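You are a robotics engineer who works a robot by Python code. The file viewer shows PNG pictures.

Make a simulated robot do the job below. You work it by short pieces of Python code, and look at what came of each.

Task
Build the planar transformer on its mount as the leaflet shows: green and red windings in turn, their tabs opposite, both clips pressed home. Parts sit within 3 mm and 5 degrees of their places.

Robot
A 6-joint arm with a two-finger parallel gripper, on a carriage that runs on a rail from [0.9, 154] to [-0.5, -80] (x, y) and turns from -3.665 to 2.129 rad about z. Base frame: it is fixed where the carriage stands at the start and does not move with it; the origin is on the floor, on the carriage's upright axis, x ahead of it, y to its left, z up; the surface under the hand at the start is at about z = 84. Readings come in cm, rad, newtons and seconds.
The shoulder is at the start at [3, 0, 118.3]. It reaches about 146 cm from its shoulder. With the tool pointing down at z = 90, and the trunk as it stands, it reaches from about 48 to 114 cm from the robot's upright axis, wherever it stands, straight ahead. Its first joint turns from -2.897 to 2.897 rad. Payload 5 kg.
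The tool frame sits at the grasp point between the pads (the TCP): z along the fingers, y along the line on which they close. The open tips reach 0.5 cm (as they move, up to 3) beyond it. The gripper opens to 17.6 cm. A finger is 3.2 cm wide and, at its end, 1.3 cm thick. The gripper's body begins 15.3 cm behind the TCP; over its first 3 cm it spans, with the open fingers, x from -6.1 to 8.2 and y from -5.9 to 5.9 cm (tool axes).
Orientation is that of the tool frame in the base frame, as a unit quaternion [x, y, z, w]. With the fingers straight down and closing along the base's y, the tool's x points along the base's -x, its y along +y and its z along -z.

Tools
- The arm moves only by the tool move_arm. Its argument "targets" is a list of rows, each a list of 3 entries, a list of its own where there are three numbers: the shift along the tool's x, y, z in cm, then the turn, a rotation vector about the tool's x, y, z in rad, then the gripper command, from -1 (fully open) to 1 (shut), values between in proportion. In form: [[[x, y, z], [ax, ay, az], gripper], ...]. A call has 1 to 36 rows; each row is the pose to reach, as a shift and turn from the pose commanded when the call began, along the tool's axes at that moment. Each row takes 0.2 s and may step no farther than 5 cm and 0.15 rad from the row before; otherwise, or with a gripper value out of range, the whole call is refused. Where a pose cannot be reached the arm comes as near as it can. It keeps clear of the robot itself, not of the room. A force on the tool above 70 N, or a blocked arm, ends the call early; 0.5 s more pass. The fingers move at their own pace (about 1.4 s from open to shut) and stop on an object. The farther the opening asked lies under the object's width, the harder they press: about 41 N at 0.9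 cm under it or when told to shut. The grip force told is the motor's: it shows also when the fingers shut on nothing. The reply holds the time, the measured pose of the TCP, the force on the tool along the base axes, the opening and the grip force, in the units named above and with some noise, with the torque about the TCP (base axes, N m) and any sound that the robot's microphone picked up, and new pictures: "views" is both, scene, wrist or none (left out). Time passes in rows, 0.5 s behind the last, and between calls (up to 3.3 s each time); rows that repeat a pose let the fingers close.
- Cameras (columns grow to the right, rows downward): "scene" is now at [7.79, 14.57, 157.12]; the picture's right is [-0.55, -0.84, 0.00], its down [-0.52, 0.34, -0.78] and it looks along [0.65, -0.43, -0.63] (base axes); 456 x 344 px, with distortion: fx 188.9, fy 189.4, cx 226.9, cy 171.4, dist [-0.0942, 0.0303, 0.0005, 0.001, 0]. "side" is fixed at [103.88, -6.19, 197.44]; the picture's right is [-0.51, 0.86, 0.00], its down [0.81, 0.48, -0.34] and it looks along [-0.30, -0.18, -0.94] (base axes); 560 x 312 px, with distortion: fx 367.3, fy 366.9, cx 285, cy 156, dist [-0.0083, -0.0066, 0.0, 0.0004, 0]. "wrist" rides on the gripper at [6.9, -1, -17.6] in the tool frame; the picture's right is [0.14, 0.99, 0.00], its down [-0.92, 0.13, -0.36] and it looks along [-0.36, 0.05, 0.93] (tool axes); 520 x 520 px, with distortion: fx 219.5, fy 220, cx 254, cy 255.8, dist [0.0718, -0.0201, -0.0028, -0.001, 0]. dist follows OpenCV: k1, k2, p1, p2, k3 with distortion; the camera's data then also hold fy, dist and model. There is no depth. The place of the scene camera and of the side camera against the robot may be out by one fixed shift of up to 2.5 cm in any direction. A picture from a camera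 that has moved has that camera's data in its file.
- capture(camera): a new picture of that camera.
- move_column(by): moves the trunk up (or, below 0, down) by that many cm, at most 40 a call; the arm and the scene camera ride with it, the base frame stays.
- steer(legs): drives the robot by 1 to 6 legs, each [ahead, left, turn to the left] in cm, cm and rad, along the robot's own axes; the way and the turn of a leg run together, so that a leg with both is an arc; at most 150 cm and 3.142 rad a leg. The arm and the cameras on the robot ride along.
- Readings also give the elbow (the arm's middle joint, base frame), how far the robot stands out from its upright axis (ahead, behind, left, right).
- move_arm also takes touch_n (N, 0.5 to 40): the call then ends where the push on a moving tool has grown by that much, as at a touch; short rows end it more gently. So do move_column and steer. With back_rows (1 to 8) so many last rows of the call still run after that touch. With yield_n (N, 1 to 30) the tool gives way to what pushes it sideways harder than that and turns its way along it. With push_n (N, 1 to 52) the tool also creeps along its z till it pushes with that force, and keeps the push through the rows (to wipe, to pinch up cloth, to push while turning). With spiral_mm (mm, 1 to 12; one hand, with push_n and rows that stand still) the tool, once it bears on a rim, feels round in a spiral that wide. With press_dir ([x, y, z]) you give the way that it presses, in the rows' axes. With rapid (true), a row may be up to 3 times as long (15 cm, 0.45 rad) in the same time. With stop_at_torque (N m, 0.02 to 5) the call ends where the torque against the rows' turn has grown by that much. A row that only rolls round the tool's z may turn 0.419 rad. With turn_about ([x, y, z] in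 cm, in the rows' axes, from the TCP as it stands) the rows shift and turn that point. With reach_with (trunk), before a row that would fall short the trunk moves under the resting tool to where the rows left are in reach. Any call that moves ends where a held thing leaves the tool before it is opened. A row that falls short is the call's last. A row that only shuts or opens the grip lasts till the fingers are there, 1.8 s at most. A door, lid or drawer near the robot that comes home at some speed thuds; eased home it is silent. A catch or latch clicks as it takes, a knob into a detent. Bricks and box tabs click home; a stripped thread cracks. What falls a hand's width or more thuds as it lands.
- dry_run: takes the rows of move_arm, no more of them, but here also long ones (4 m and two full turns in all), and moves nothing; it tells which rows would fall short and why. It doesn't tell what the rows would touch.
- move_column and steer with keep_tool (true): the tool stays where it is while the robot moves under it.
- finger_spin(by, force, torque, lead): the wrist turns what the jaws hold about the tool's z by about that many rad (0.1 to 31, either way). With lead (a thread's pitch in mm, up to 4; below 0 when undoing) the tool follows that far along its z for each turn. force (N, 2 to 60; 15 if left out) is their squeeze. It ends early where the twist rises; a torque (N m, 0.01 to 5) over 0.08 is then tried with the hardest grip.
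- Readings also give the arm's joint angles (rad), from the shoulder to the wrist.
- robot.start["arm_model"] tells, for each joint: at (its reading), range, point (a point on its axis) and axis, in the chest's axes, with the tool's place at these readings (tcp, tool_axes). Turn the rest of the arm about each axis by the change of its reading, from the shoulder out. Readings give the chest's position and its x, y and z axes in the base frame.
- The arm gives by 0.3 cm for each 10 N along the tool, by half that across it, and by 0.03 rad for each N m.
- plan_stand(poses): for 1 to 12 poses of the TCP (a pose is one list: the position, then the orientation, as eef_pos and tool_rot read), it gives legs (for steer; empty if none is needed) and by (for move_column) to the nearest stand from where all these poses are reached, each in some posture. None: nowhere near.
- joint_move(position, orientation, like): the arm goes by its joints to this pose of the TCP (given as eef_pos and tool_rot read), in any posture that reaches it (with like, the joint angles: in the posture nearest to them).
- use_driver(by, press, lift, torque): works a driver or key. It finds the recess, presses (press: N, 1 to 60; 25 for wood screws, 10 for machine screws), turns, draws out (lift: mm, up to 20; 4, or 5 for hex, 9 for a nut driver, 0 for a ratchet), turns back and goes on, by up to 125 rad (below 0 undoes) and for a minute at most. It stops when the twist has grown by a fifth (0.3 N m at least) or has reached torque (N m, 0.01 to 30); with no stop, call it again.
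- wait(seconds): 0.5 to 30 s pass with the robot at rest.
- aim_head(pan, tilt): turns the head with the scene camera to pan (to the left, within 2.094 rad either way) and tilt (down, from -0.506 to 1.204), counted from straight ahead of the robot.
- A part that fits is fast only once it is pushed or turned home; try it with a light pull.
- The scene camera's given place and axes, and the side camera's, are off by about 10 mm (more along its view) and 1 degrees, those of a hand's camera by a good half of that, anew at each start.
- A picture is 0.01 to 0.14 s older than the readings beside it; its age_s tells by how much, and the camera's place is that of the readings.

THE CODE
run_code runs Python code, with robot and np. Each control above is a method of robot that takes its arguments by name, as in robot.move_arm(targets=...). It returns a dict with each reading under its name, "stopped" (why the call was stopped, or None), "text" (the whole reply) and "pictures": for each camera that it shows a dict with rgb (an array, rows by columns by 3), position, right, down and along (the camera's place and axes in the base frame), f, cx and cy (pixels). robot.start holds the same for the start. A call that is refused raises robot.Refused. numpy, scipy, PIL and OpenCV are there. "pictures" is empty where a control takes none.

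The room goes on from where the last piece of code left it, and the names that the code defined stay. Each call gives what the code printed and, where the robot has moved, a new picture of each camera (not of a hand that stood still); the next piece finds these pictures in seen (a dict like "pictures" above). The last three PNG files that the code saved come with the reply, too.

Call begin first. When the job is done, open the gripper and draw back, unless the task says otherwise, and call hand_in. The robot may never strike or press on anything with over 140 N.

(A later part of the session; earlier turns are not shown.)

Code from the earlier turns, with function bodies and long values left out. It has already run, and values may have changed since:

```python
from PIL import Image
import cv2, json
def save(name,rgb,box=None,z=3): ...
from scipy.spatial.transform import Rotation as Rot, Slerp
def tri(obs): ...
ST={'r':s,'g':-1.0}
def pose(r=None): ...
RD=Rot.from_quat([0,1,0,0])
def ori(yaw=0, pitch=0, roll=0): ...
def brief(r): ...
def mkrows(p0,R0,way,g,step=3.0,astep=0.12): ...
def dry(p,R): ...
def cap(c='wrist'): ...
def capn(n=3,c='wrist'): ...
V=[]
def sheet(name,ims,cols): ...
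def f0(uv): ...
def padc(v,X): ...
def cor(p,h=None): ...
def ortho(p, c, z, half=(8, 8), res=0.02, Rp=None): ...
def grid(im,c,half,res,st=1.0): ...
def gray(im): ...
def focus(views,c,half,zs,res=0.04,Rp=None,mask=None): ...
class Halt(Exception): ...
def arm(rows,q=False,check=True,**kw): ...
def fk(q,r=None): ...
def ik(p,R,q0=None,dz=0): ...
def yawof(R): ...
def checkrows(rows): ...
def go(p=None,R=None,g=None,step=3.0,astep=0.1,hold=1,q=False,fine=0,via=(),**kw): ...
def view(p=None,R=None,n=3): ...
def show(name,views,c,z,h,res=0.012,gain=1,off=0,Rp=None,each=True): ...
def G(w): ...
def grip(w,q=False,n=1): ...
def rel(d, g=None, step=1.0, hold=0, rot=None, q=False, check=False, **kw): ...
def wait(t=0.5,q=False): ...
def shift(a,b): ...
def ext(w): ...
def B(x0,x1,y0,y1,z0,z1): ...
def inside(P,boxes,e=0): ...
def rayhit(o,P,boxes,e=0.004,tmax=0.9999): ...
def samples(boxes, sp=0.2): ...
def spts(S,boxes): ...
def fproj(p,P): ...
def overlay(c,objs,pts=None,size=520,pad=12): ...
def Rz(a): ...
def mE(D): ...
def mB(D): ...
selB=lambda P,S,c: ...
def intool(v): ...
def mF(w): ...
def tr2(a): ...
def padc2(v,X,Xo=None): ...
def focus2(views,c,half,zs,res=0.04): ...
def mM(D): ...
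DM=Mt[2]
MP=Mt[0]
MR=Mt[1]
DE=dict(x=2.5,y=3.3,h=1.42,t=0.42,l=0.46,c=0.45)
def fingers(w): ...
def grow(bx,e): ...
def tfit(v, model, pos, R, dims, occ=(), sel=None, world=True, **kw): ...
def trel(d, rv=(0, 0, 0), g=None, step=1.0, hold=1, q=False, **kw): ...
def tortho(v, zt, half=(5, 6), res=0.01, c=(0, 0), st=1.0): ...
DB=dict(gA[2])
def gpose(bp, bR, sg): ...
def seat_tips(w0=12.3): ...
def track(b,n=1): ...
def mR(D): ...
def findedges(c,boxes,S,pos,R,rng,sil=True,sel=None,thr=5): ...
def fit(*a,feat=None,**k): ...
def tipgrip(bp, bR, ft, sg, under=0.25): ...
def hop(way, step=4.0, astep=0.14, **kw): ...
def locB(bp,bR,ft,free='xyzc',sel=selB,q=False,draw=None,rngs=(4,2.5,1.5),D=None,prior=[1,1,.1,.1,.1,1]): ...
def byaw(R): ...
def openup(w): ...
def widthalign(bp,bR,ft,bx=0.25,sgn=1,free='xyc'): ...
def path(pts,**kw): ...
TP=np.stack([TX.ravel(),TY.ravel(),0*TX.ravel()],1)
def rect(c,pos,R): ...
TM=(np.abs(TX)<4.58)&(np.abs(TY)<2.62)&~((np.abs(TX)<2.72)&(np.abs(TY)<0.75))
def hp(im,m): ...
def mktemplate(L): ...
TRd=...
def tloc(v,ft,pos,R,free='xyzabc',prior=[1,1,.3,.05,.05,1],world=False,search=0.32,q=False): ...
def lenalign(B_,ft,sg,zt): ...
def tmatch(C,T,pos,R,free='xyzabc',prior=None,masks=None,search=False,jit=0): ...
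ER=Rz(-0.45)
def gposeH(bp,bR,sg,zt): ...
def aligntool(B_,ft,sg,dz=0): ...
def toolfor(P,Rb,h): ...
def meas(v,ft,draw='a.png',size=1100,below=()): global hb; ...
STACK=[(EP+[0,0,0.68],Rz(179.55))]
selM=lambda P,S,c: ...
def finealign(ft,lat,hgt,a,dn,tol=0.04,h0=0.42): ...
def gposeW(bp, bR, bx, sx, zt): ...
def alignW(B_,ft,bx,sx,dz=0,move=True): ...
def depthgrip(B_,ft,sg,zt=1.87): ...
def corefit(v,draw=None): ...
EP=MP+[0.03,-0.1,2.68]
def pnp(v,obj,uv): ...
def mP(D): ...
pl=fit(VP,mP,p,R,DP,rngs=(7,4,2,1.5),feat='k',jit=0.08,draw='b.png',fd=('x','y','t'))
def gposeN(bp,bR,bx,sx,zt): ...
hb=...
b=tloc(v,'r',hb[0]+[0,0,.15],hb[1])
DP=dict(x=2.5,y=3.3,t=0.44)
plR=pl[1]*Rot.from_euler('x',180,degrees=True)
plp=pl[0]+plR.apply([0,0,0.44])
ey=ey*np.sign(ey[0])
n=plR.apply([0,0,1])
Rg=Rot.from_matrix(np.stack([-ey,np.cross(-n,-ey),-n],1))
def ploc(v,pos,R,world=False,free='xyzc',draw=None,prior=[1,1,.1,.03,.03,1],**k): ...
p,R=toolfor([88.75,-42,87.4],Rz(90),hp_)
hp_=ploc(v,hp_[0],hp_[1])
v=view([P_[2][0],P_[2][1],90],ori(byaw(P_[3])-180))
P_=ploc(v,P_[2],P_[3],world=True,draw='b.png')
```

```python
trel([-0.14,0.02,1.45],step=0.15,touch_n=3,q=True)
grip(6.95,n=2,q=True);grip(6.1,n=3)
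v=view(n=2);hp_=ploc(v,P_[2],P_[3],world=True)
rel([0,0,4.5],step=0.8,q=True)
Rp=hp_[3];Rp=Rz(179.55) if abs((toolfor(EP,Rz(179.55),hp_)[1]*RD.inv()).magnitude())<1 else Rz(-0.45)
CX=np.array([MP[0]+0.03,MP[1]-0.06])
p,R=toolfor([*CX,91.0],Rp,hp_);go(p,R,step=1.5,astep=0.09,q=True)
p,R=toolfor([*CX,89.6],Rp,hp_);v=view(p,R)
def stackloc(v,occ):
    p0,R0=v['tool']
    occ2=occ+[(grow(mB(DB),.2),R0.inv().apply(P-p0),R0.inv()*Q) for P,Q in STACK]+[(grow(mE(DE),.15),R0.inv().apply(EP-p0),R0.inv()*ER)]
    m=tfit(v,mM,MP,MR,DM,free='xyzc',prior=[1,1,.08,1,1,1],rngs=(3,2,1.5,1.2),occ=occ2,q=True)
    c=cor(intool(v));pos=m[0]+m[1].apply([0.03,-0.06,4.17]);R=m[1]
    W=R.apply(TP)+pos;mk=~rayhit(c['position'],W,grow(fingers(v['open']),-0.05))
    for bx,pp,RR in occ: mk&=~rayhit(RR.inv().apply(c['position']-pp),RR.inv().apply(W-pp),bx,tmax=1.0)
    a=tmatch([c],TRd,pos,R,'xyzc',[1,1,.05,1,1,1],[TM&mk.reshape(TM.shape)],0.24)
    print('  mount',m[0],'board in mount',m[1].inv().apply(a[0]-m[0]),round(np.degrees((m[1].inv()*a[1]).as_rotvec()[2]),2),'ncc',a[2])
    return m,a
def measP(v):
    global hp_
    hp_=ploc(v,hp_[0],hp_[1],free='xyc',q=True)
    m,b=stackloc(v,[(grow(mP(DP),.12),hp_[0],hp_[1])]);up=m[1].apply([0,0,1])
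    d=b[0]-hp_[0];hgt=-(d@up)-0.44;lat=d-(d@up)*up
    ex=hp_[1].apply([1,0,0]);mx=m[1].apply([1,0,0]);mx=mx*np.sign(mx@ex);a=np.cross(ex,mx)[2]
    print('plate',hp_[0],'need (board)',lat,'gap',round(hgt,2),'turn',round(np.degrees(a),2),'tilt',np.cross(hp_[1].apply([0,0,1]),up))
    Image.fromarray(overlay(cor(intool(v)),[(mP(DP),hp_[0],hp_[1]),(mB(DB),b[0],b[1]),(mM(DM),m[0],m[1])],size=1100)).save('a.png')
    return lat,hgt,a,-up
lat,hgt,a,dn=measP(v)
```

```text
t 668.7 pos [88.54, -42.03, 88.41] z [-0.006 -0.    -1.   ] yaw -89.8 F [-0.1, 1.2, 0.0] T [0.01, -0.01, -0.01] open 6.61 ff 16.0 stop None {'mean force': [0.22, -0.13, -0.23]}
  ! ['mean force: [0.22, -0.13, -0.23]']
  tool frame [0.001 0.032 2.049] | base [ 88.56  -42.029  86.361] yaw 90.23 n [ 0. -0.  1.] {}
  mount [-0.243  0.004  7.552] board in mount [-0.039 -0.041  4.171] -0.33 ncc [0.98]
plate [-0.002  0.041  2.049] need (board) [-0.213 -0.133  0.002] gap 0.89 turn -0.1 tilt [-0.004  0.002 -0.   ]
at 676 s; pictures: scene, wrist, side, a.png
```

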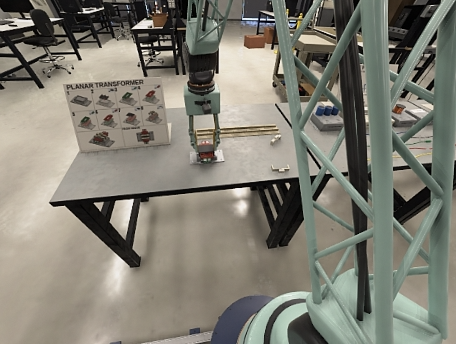

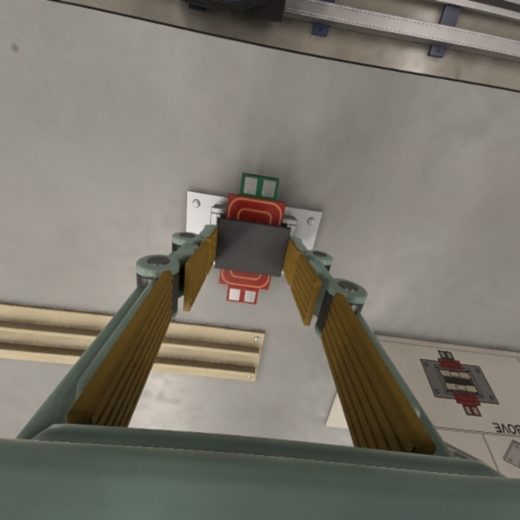

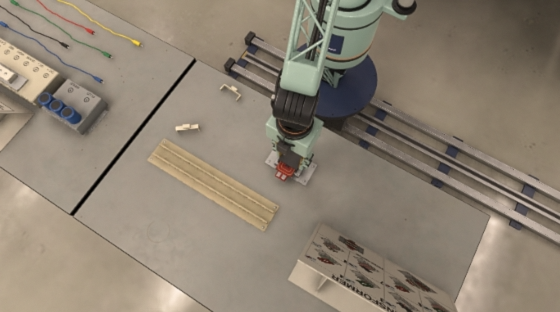

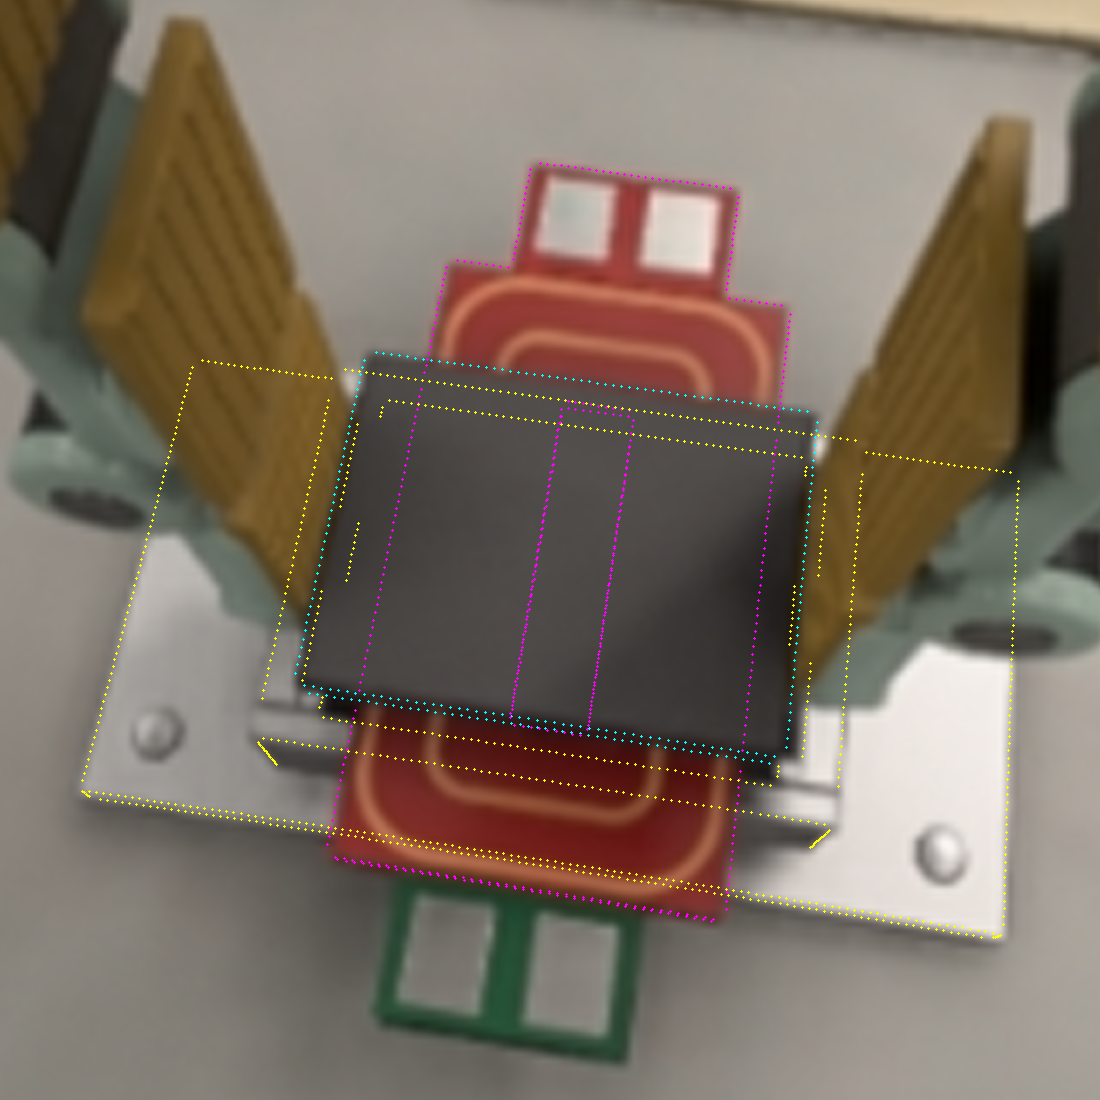

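```python
off=np.array([-0.03,0,0])
trel(lat+off+dn*(hgt-0.6),[0,0,a],step=0.3,q=True)
for k in range(3):
    v=view(n=3);lat,hgt,a,dn=measP(v)
    if np.linalg.norm(lat+off)<0.06 or k==2: break
    trel((lat+off)*0.8,q=True)
if np.linalg.norm(lat+off)<0.11:
    r=trel((lat+off)*0.4+dn*(hgt+0.3),step=0.07,touch_n=3,hold=0);wait(0.6)
    v=view(n=3);lat,hgt,a,dn=measP(v)
```

```text
mount [0.089 0.237 7.183] board in mount [-0.037 -0.033  4.179] -0.29 ncc [0.98]
plate [-0.002  0.052  2.049] need (board) [ 0.118  0.101 -0.001] gap 0.52 turn -0.09 tilt [-0.004  0.002 -0.   ]
  mount [0.087 0.237 7.177] board in mount [-0.038 -0.032  4.179] -0.29 ncc [0.98]
plate [-0.001  0.055  2.049] need (board) [ 0.115  0.099 -0.001] gap 0.51 turn -0.05 tilt [-0.004  0.002 -0.   ]
  mount [0.103 0.14  7.261] board in mount [-0.043 -0.025  4.194] -0.32 ncc [0.97]
plate [0.002 0.038 2.049] need (board) [ 0.123  0.015 -0.001] gap 0.58 turn 0.05 tilt [-0.006  0.004 -0.   ]
t 681.2 pos [71.22, -24.55, 91.0] z [ 0.004 -0.01  -1.   ] yaw -0.3 F [0.2, 0.3, -0.5] T [0.08, -0.06, -0.02] open 6.61 ff 15.5 stop stopped in row 5: the force on the tool changed by as much as was asked; the commanded pose now lies on the row's line, as far along as the tool got {}
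  ! ["stopped in row 5: the force on the tool changed by as much as was asked; the commanded pose now lies on the row's line, as far along as the tool got"]
t 681.8 pos [71.22, -24.55, 91.0] z [ 0.004 -0.01  -1.   ] yaw -0.3 F [0.2, 0.3, 0.3] T [0.06, 0.0, 0.01] open 6.61 ff 15.9 stop None {'mean force': [-0.37, 0.46, -0.05]}
  mount [0.196 0.198 6.986] board in mount [-0.044 -0.027  4.18 ] -0.29 ncc [0.98]
plate [0.005 0.009 2.049] need (board) [ 0.215  0.112 -0.002] gap 0.32 turn 0.13 tilt [-0.004  0.004 -0.   ]
at 682 s; pictures: scene, wrist, side, a.png
```

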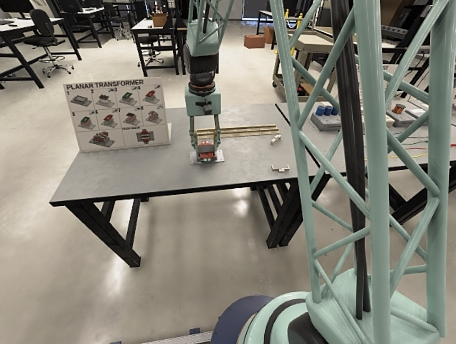

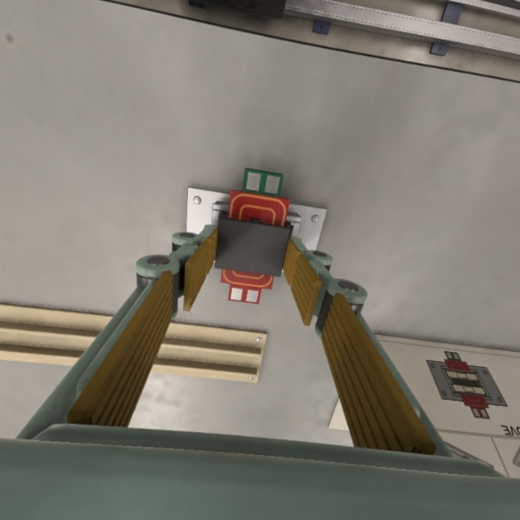

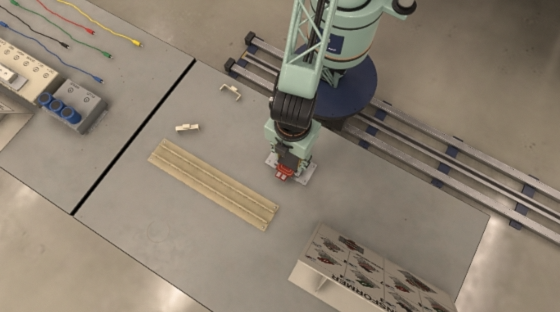

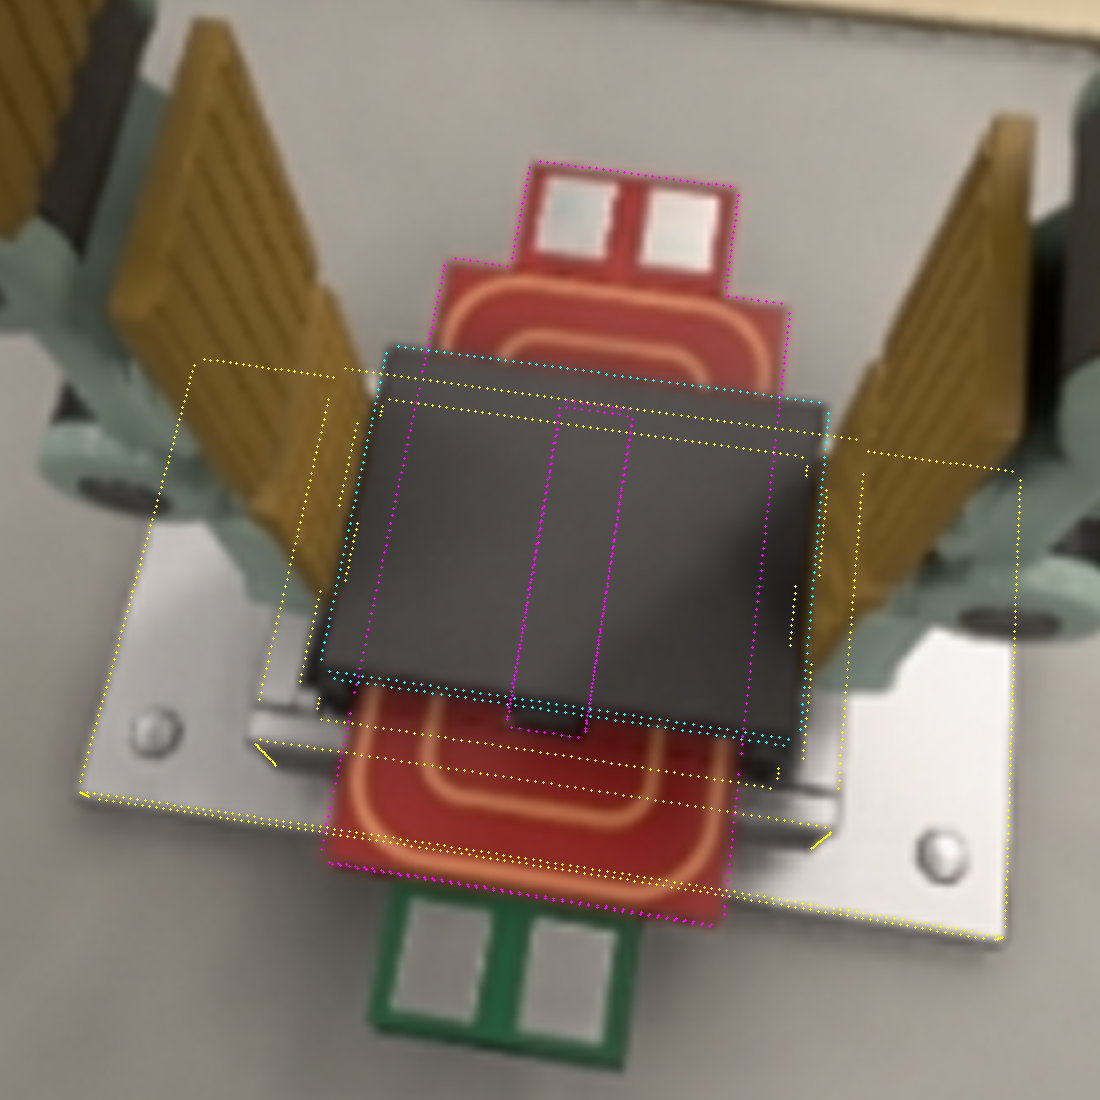

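```python
trel(lat+off-dn*0.05,q=True)
for k in range(8):
    v=view(n=2);lat,hgt,a,dn=measP(v);F=ST['r']['mean force'];print('   F',F,ST['r']['torque'])
    e=lat+off
    if F[2]>3 and hgt<0.12: break
    dz=0.0 if np.linalg.norm(e)>0.1 else 0.13
    trel(e*0.6+dn*dz,q=True)
```

```text
mount [0.095 0.196 7.068] board in mount [-0.03  -0.036  4.174] -0.3 ncc [0.98]
plate [0.    0.002 2.049] need (board) [ 0.124  0.107 -0.001] gap 0.41 turn 0.16 tilt [-0.004 -0.     0.   ]
   F [0.02, 0.15, -0.66] [0.03, 0.03, 0.02]
  mount [0.017 0.082 7.125] board in mount [-0.028 -0.029  4.162] -0.32 ncc [0.98]
plate [-0.003  0.043  2.049] need (board) [ 0.047 -0.052  0.001] gap 0.47 turn -0.09 tilt [-0.006  0.     0.   ]
   F [-0.1, 0.04, -1.09] [0.0, 0.0, 0.01]
  mount [-0.032  0.077  6.947] board in mount [-0.033 -0.028  4.163] -0.31 ncc [0.98]
plate [0.006 0.103 2.049] need (board) [-0.006 -0.112  0.001] gap 0.29 turn -0.11 tilt [-0.006  0.     0.   ]
   F [-0.07, 0.0, -1.14] [-0.01, 0.01, 0.0]
  mount [-0.144  0.143  6.939] board in mount [-0.04  -0.034  4.181] -0.31 ncc [0.98]
plate [0.007 0.079 2.049] need (board) [-0.121 -0.018  0.   ] gap 0.27 turn -0.18 tilt [-0.004  0.002 -0.   ]
   F [-0.24, 0.44, -1.01] [0.03, 0.0, -0.04]
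  mount [-0.058  0.134  6.932] board in mount [-0.04  -0.03   4.185] -0.29 ncc [0.98]
plate [0.01  0.065 2.049] need (board) [-0.038 -0.009  0.   ] gap 0.26 turn -0.03 tilt [-0.004  0.002 -0.   ]
   F [-0.57, 1.54, -0.5] [0.05, 0.01, -0.01]
  mount [0.037 0.098 6.869] board in mount [-0.04  -0.03   4.174] -0.31 ncc [0.98]
plate [-0.001  0.059  2.049] need (board) [ 0.067 -0.03   0.   ] gap 0.21 turn -0.01 tilt [-0.002  0.002 -0.   ]
   F [0.15, 0.08, 2.32] [0.09, 0.04, -0.02]
  mount [0.036 0.094 6.866] board in mount [-0.04  -0.027  4.174] -0.31 ncc [0.98]
plate [0.002 0.043 2.049] need (board) [ 0.064 -0.015 -0.   ] gap 0.2 turn 0.05 tilt [-0.002  0.002 -0.   ]
   F [-0.32, -0.29, 5.69] [0.09, 0.02, -0.01]
  mount [0.036 0.094 6.864] board in mount [-0.041 -0.028  4.175] -0.31 ncc [0.98]
plate [-0.     0.061  2.049] need (board) [ 0.068 -0.033  0.   ] gap 0.2 turn -0.02 tilt [-0.002  0.002 -0.   ]
   F [-0.17, -0.21, 8.24] [0.11, 0.05, 0.01]
at 691 s; pictures: scene, wrist, side, a.png
```

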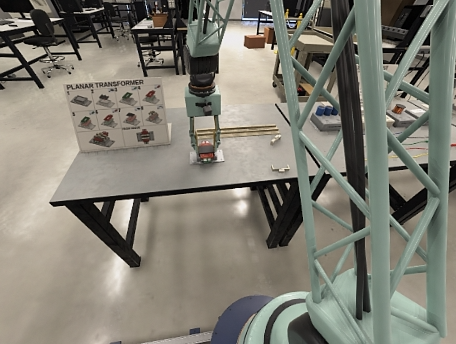

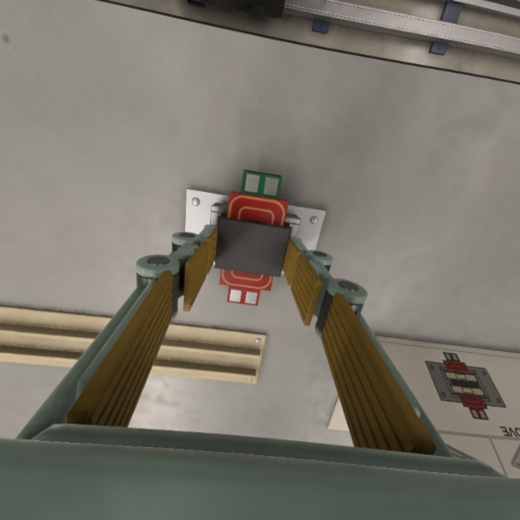

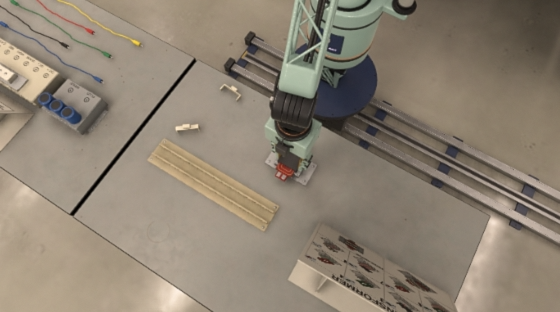

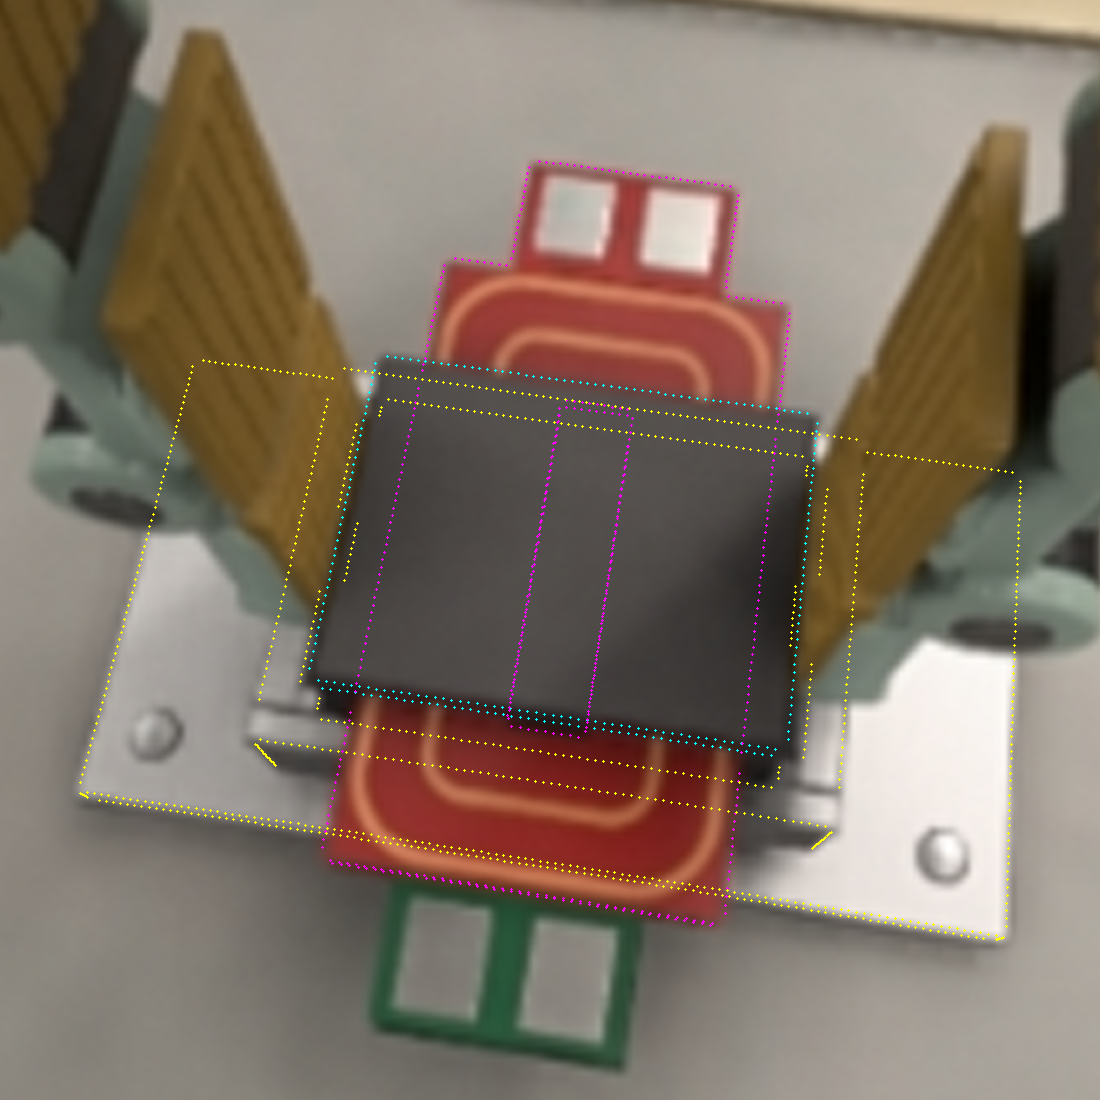

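```python
trel([0,0,-0.24],q=True);wait(0.6)
openup(7.8)
v=view(n=2);pp=ploc(v,hp_[0],hp_[1])
trel([0,0,-3],step=0.6,q=True);openup(12.6)
n7=len(V)
view([70.9,-24.4,94.5],ori(0))
view([70.9,-24.4,95],ori(90,20))
view([70.9,-24.4,95],ori(0,0,0))
view([70.9,-24.4,95],ori(-90,20))
def crop(v,P,h=60,size=640):
    u=fproj(cor(v),np.array([P],float))[0];z=size/(2*h)
    return np.clip(cv2.warpAffine(np.asarray(v['rgb'],np.float32),np.array([[-z,0,size/2+z*u[0]],[0,-z,size/2+z*u[1]]]),(size,size),flags=cv2.INTER_CUBIC),0,255)
sheet('a.png',[255*(crop(v,MP+[0,0,4],55,750)/255)**0.7 for v in V[n7:]],2)
for v in V[n7:]:
    p0,R0=v['tool'];q_=(R0.inv().apply(np.array([*CX,88.65])-p0),R0.inv()*Rz(-.45))
    m,b=stackloc(v,[(grow(mP(DP),.2),*q_)])
    t=tfit(v,mP,m[0]+m[1].apply([0,0,4.65]),m[1],DP,world=False,free='xyzc',prior=[1,1,.1,1,1,1],rngs=(3,2,1.5),feat='k',sel=lambda P,S,c:P[:,2]>-.1,q=True)
    print('plate in mount',m[1].inv().apply(t[0]-m[0]),np.degrees((m[1].inv()*t[1]).as_rotvec()[2]))
```

```text
t 692.0 pos [70.84, -24.49, 90.88] z [ 0.004 -0.008 -1.   ] yaw -0.5 F [2.4, 0.0, 5.1] T [0.08, -0.03, -0.01] open 6.61 ff 15.7 stop None {'mean force': [1.95, -0.26, 5.13]}
  tool frame [0.162 0.055 1.668] | base [ 70.685 -24.437  89.221] yaw 179.44 n [-0.004  0.002  1.   ] {}
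  mount [ 0.071  0.013 10.527] board in mount [-0.037 -0.031  4.181] -0.26 ncc [0.98]
plate in mount [-0.14   0.058  5.286] -0.10215117254244487
  mount [ 3.952 -0.001 10.484] board in mount [-0.017 -0.126  4.218] -0.04 ncc [0.96]
plate in mount [ 0.022 -0.256  5.055] -0.26667413482057833
  mount [ 0.005  0.016 10.848] board in mount [-0.033 -0.029  4.185] -0.26 ncc [0.98]
plate in mount [-0.341 -0.033  5.82 ] -0.2935605725109644
  mount [ 3.542  0.02  10.45 ] board in mount [-0.005  0.03   4.21 ] -0.14 ncc [0.95]
plate in mount [0.007 0.301 5.168] -0.15034165697992638
at 711 s; pictures: scene, wrist, side, a.png
```

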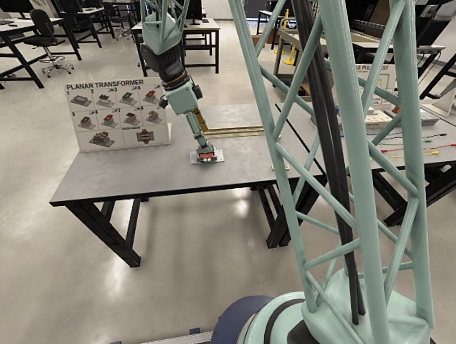

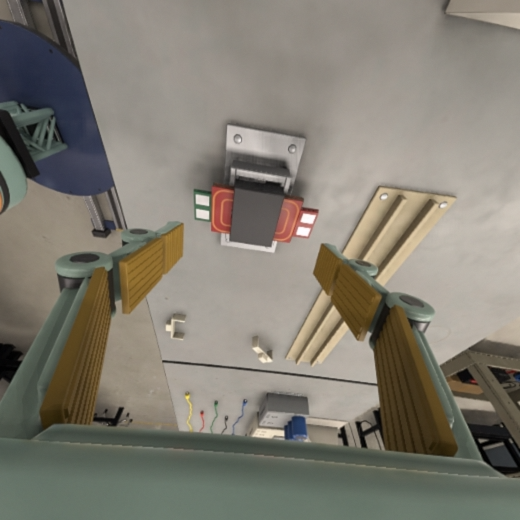

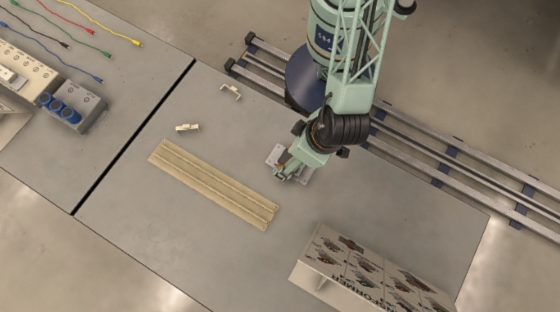

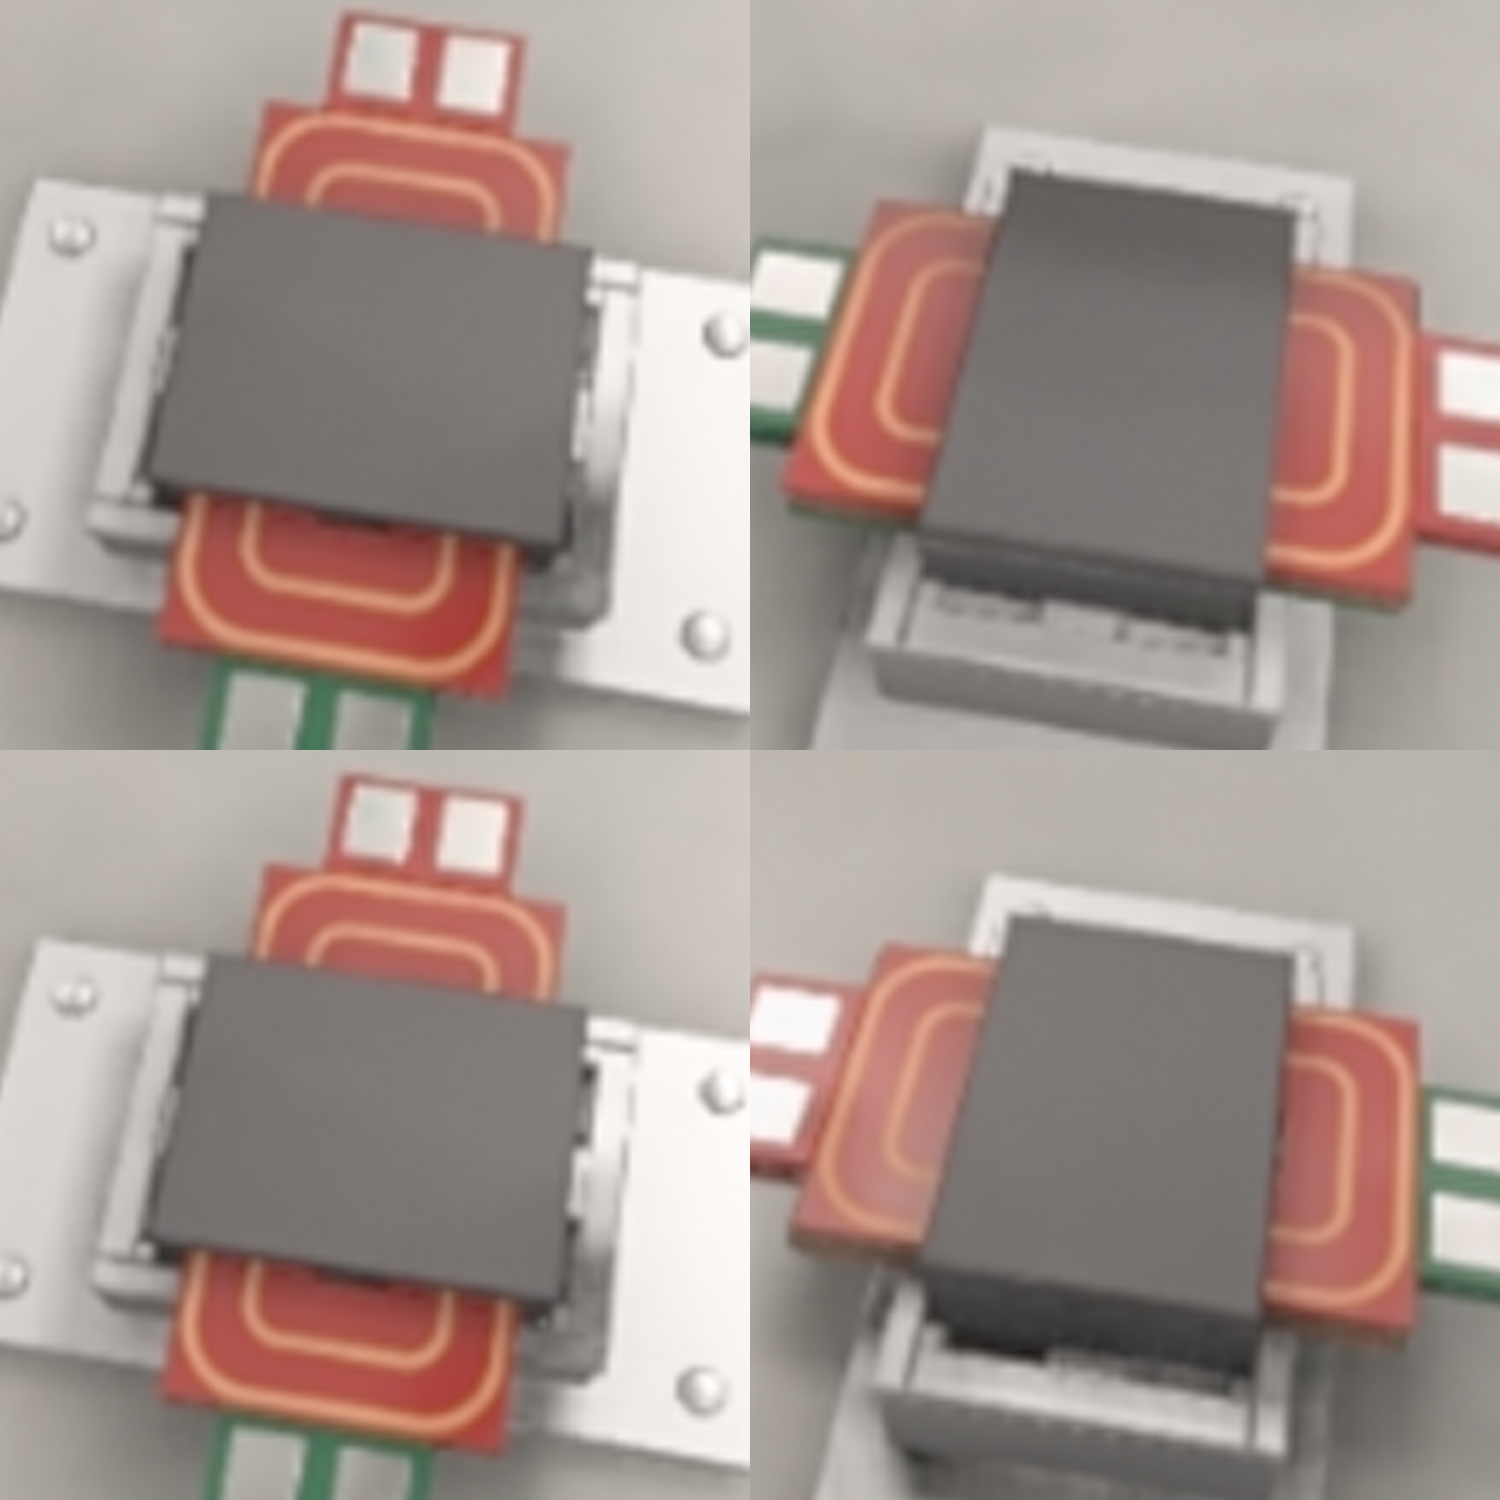

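```python
go([72,-30,96],ori(-45),q=True)
n8=len(V)
view([77.6,-59.5,93],ori(-55));view([77.6,-59.5,93],ori(35));view([77.6,-59.5,92.5],ori(35,0,0))
view([77.6,-59.5,92.5],ori(125));view([77.6,-59.5,93],ori(35,-22))
def mC(D):
    x,y,h,l,b,kx,ky,kh=[D[k] for k in('x','y','h','l','b','kx','ky','kh')]
    return [B(-x,x,-y,y,h-b,h),B(-x,x,-y,-y+l,0,h-b),B(-x,x,y-l,y,0,h-b),B(-kx,kx,-ky,ky,h,kh)]
DC=dict(x=0.63,y=3.62,h=2.45,l=0.32,b=0.33,kx=0.55,ky=1.18,kh=3.45)
c2=fit(V[n8:]+[V[21],V[23],V[24],V[13],V[19]],mC,(77.6,-59.4,84.06),Rz(36.5),DC,free='xyc',rngs=(5,3,2),feat='w',sel=lambda P,S,c:P[:,2]>2.3,jit=0.08)
c2=fit(V[n8:]+[V[21],V[23],V[24],V[13],V[19]],mC,c2[0],c2[1],DC,free='xyc',fd=('x','y','h','kx','ky','kh'),rngs=(2,1.5,1.5),feat='w',sel=lambda P,S,c:P[:,2]>2.3,jit=0.05,draw='a.png')
Rl=Rz(-5.5)*Rot.from_euler('y',-90,degrees=True)
VL=[V[i] for i in(21,22,23,24)]+[V[n8]]
c1=fit(VL,mC,(60.5,-54.6,84.06+0.63),Rl,c2[2],free='xyzc',rngs=(6,3,2),feat='w',sel=lambda P,S,c:P[:,0]>0.4,jit=0.08)
c1=fit(VL,mC,c1[0],c1[1],c2[2],free='xyzc',fd=('y','l','b','ky','kh','h'),rngs=(2,1.5,1.5),feat='w',sel=lambda P,S,c:P[:,0]>0.4,jit=0.05,draw='b.png')
```

```text
pos [ 77.837 -59.287  84.06 ] yaw 36.92 n [0. 0. 1.] {} med 0.132 561
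pos [ 77.722 -59.257  84.06 ] yaw 36.88 n [0. 0. 1.] {'x': np.float64(0.668), 'y': np.float64(3.618), 'h': np.float64(2.692), 'kx': np.float64(0.542), 'ky': np.float64(1.131), 'kh': np.float64(3.795)} med 0.109 770
pos [ 60.95  -54.972  85.071] yaw -4.76 n [-0.995  0.1    0.   ] {} med 0.083 335
pos [ 56.644 -54.532  84.496] yaw -4.76 n [-0.995  0.104  0.   ] {'y': np.float64(3.671), 'l': np.float64(0.321), 'b': np.float64(18.601), 'ky': np.float64(1.232), 'kh': np.float64(-0.295), 'h': np.float64(-13.614)} med 0.069 84
at 731 s; pictures: scene, wrist, side, a.png, b.png
```

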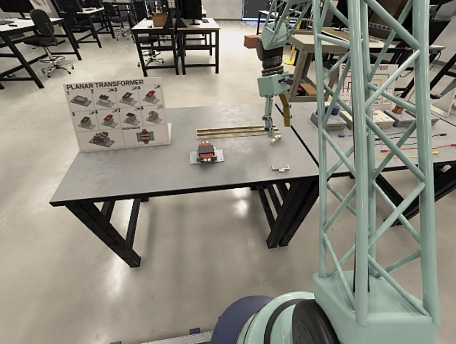

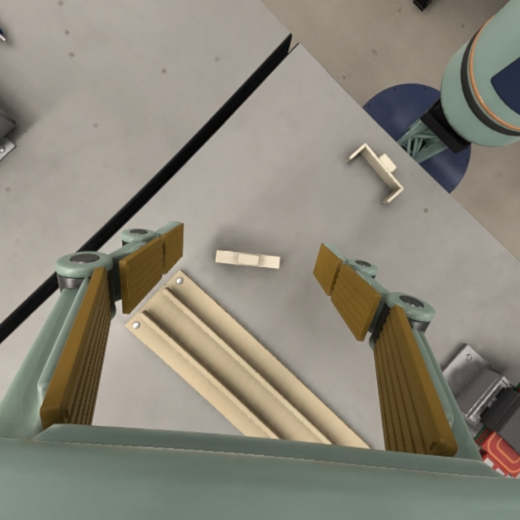

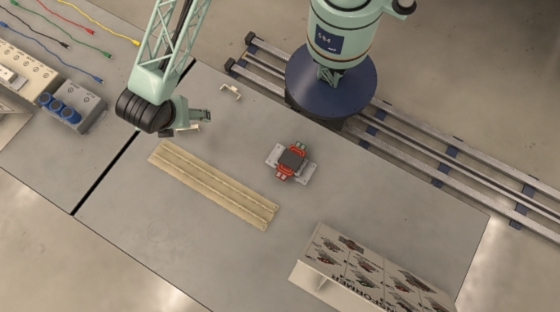

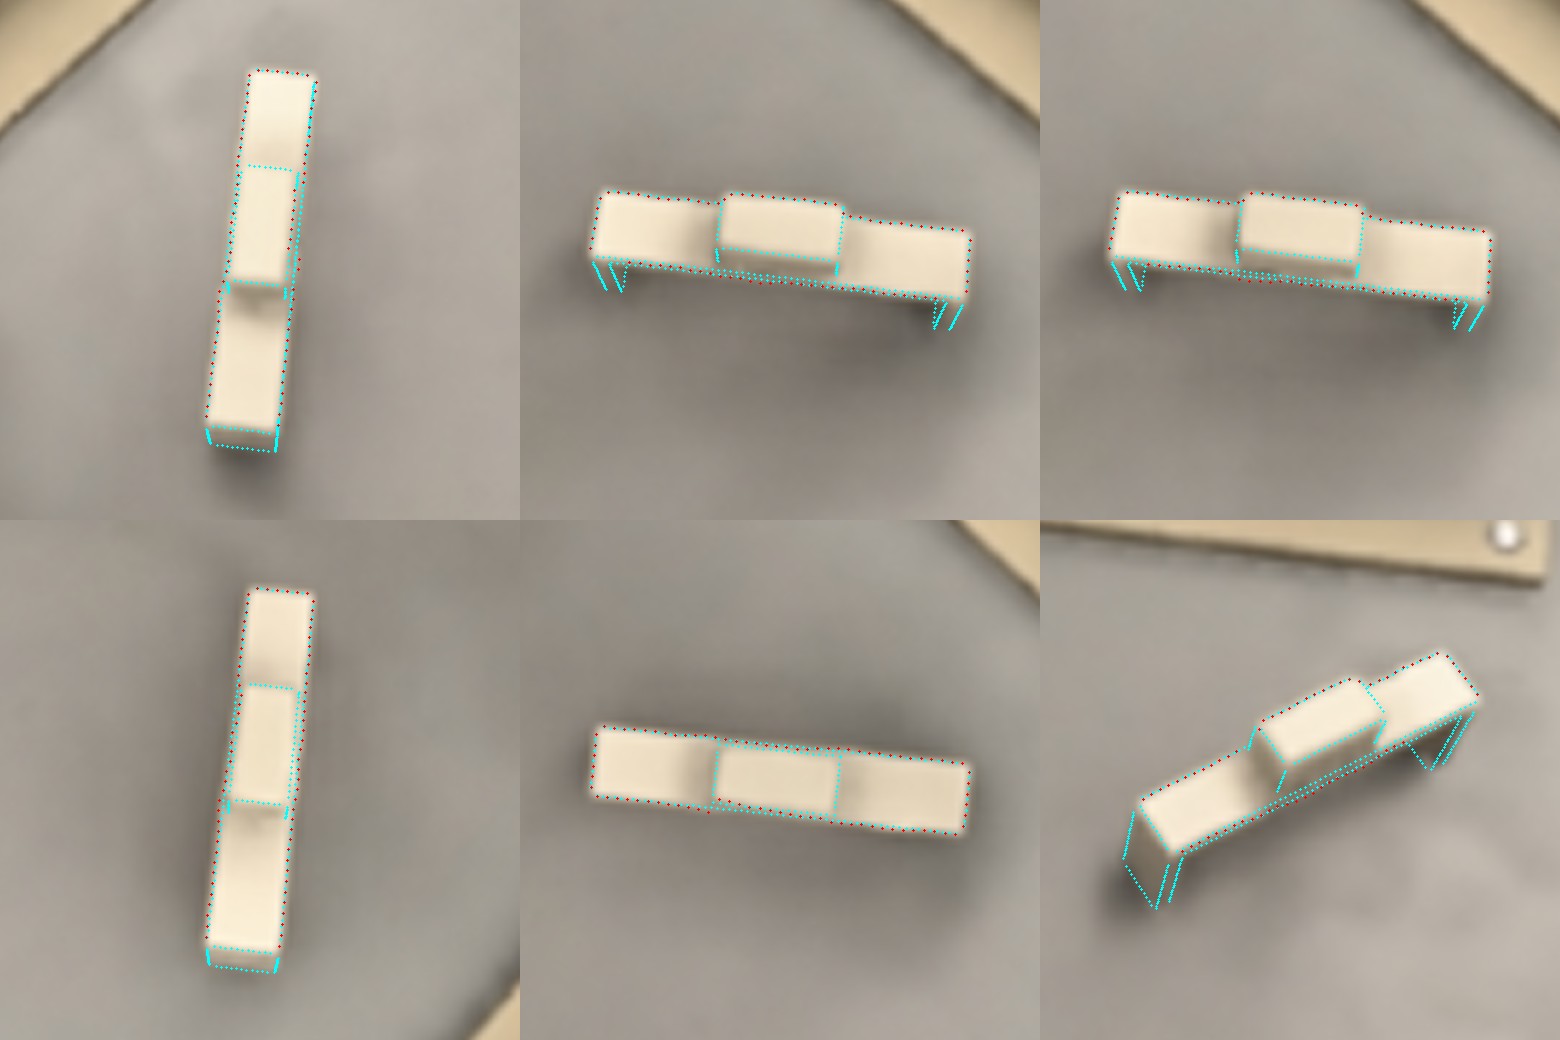

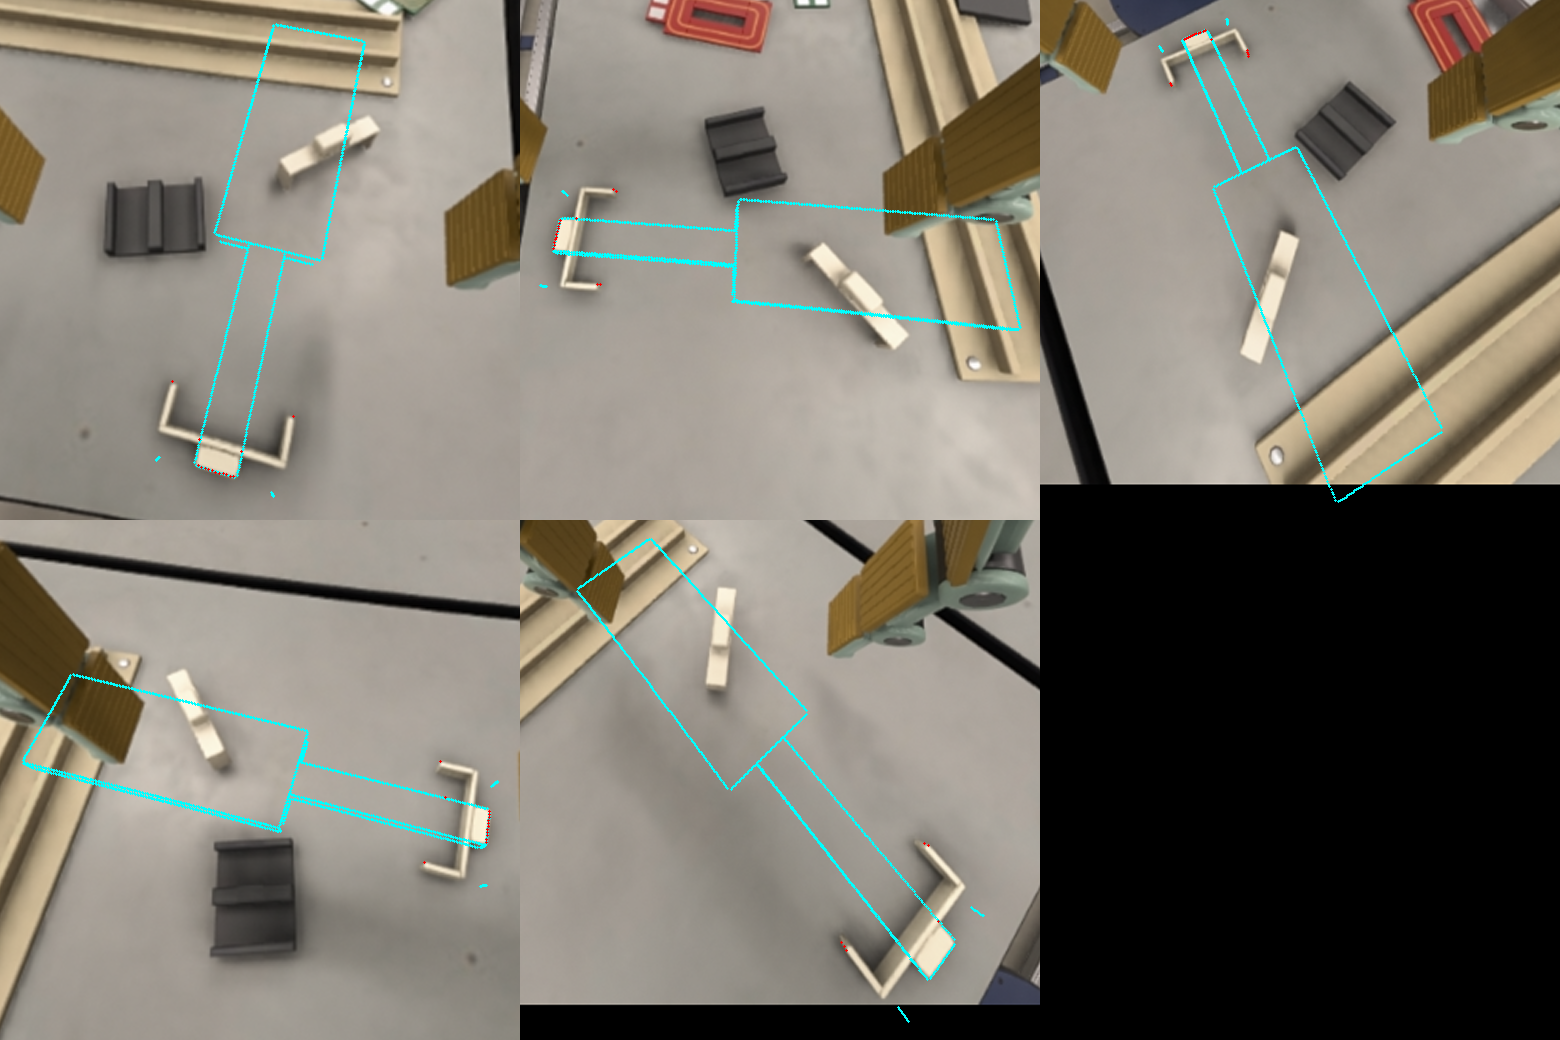

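```python
DC=dict(x=0.66,y=3.62,h=2.57,l=0.3,b=0.3,kx=0.55,ky=1.17,kh=3.62)
selC=lambda P,S,c:P[:,2]>2.4
def cloc(v,pos,R,world=False,free='xyzc',draw=None,prior=[1,1,.1,.05,.05,1],sel=selC,rngs=(4,2,1.5),**k):
    b=tfit(v,mC,pos,R,DC,world=world,free=free,prior=prior,rngs=rngs,feat='w',draw=draw,sel=sel,**k);p0,R0=v['tool']
    return b[0],b[1],R0.apply(b[0])+p0,R0*b[1]
go([77.72,-59.26,93],ori(36.9),q=True);openup(3.8)
v=view([77.72,-59.26,91.3],ori(36.9));C_=cloc(v,(77.72,-59.26,84.12),Rz(36.9),world=True,free='xyc')
def calign(C_,dz):
    top=C_[0]+C_[1].apply([0,0,3.0]);ey=C_[1].apply([0,1,0]);ey=ey*np.sign(ey[1])
    return trel([top[0],top[1],dz],[0,0,np.arctan2(-ey[0],ey[1])],step=0.3,q=True)
calign(C_,1.2)
v=view();C_=cloc(v,C_[2],C_[3],world=True,free='xyc',draw='a.png')
```

```text
tool frame [-0.154 -0.18   7.15 ] | base [ 77.835 -59.436  84.12 ] yaw 37.74 n [0. 0. 1.] {}
  tool frame [0.112 0.053 5.92 ] | base [ 77.839 -59.366  84.12 ] yaw 37.27 n [0. 0. 1.] {}
at 737 s; pictures: scene, wrist, side, a.png
```

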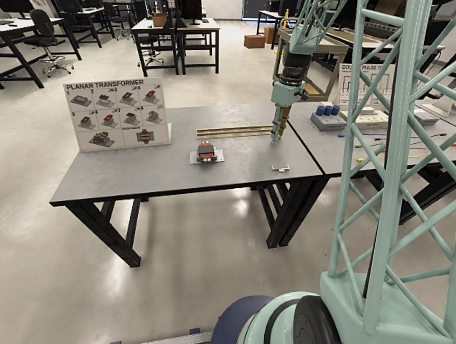

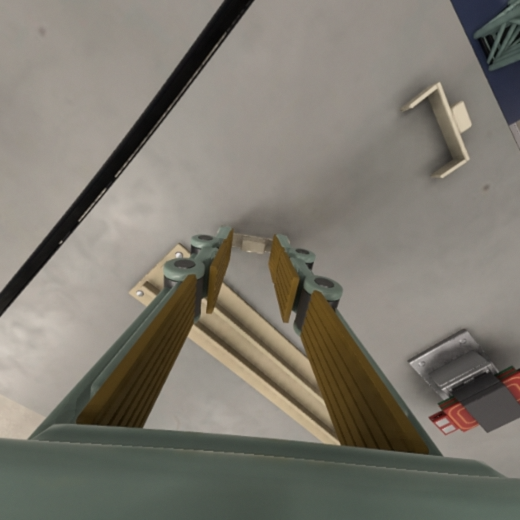

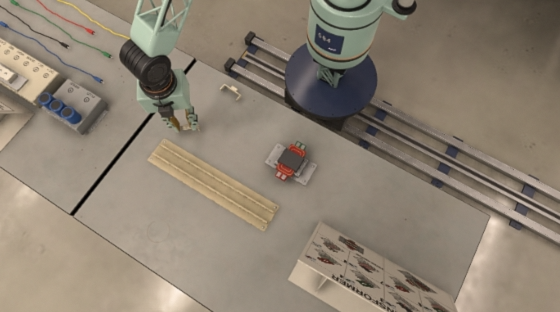

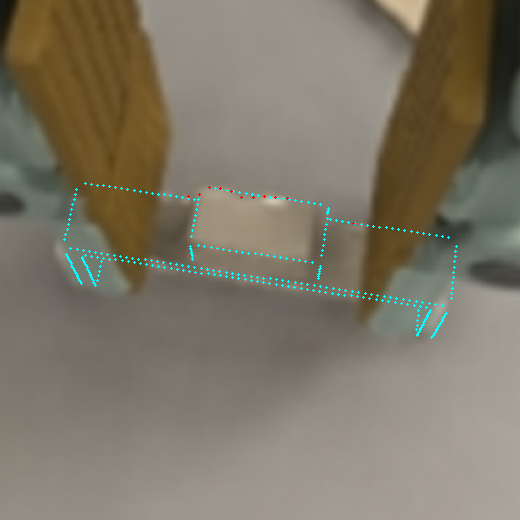

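```python
def enh(v,zt,half=(2.5,4.5),res=0.007,c=(0,0),lo=2,hi=99):
    cam=cor(intool(v));im=ortho(cam,c,zt,half,res,Rot.from_euler('y',180,degrees=True)).astype(float)
    a,b=np.percentile(im,lo),np.percentile(im,hi);im=np.clip((im-a)/(b-a)*255,0,255).astype(np.uint8)
    for k in np.arange(-20,21)*0.5:
        r=int((half[0]+k-c[0])/res);q=int((half[1]-k+c[1])/res)
        if 0<=r<im.shape[0]: im[r,::(3 if k==0 else 12)]=(0,90,255);cv2.putText(im,'%g'%k,(2,r-2),0,0.45,(0,0,255),1)
        if 0<=q<im.shape[1]: im[::(3 if k==0 else 12),q]=(0,90,255);cv2.putText(im,'%g'%k,(q+2,12),0,0.45,(0,0,255),1)
    return im
v=view(n=6)
sheet('a.png',[enh(v,5.92-3.62),enh(v,5.92-2.57)],1)
```

```text
at 737 s; pictures: scene, wrist, side, a.png
```

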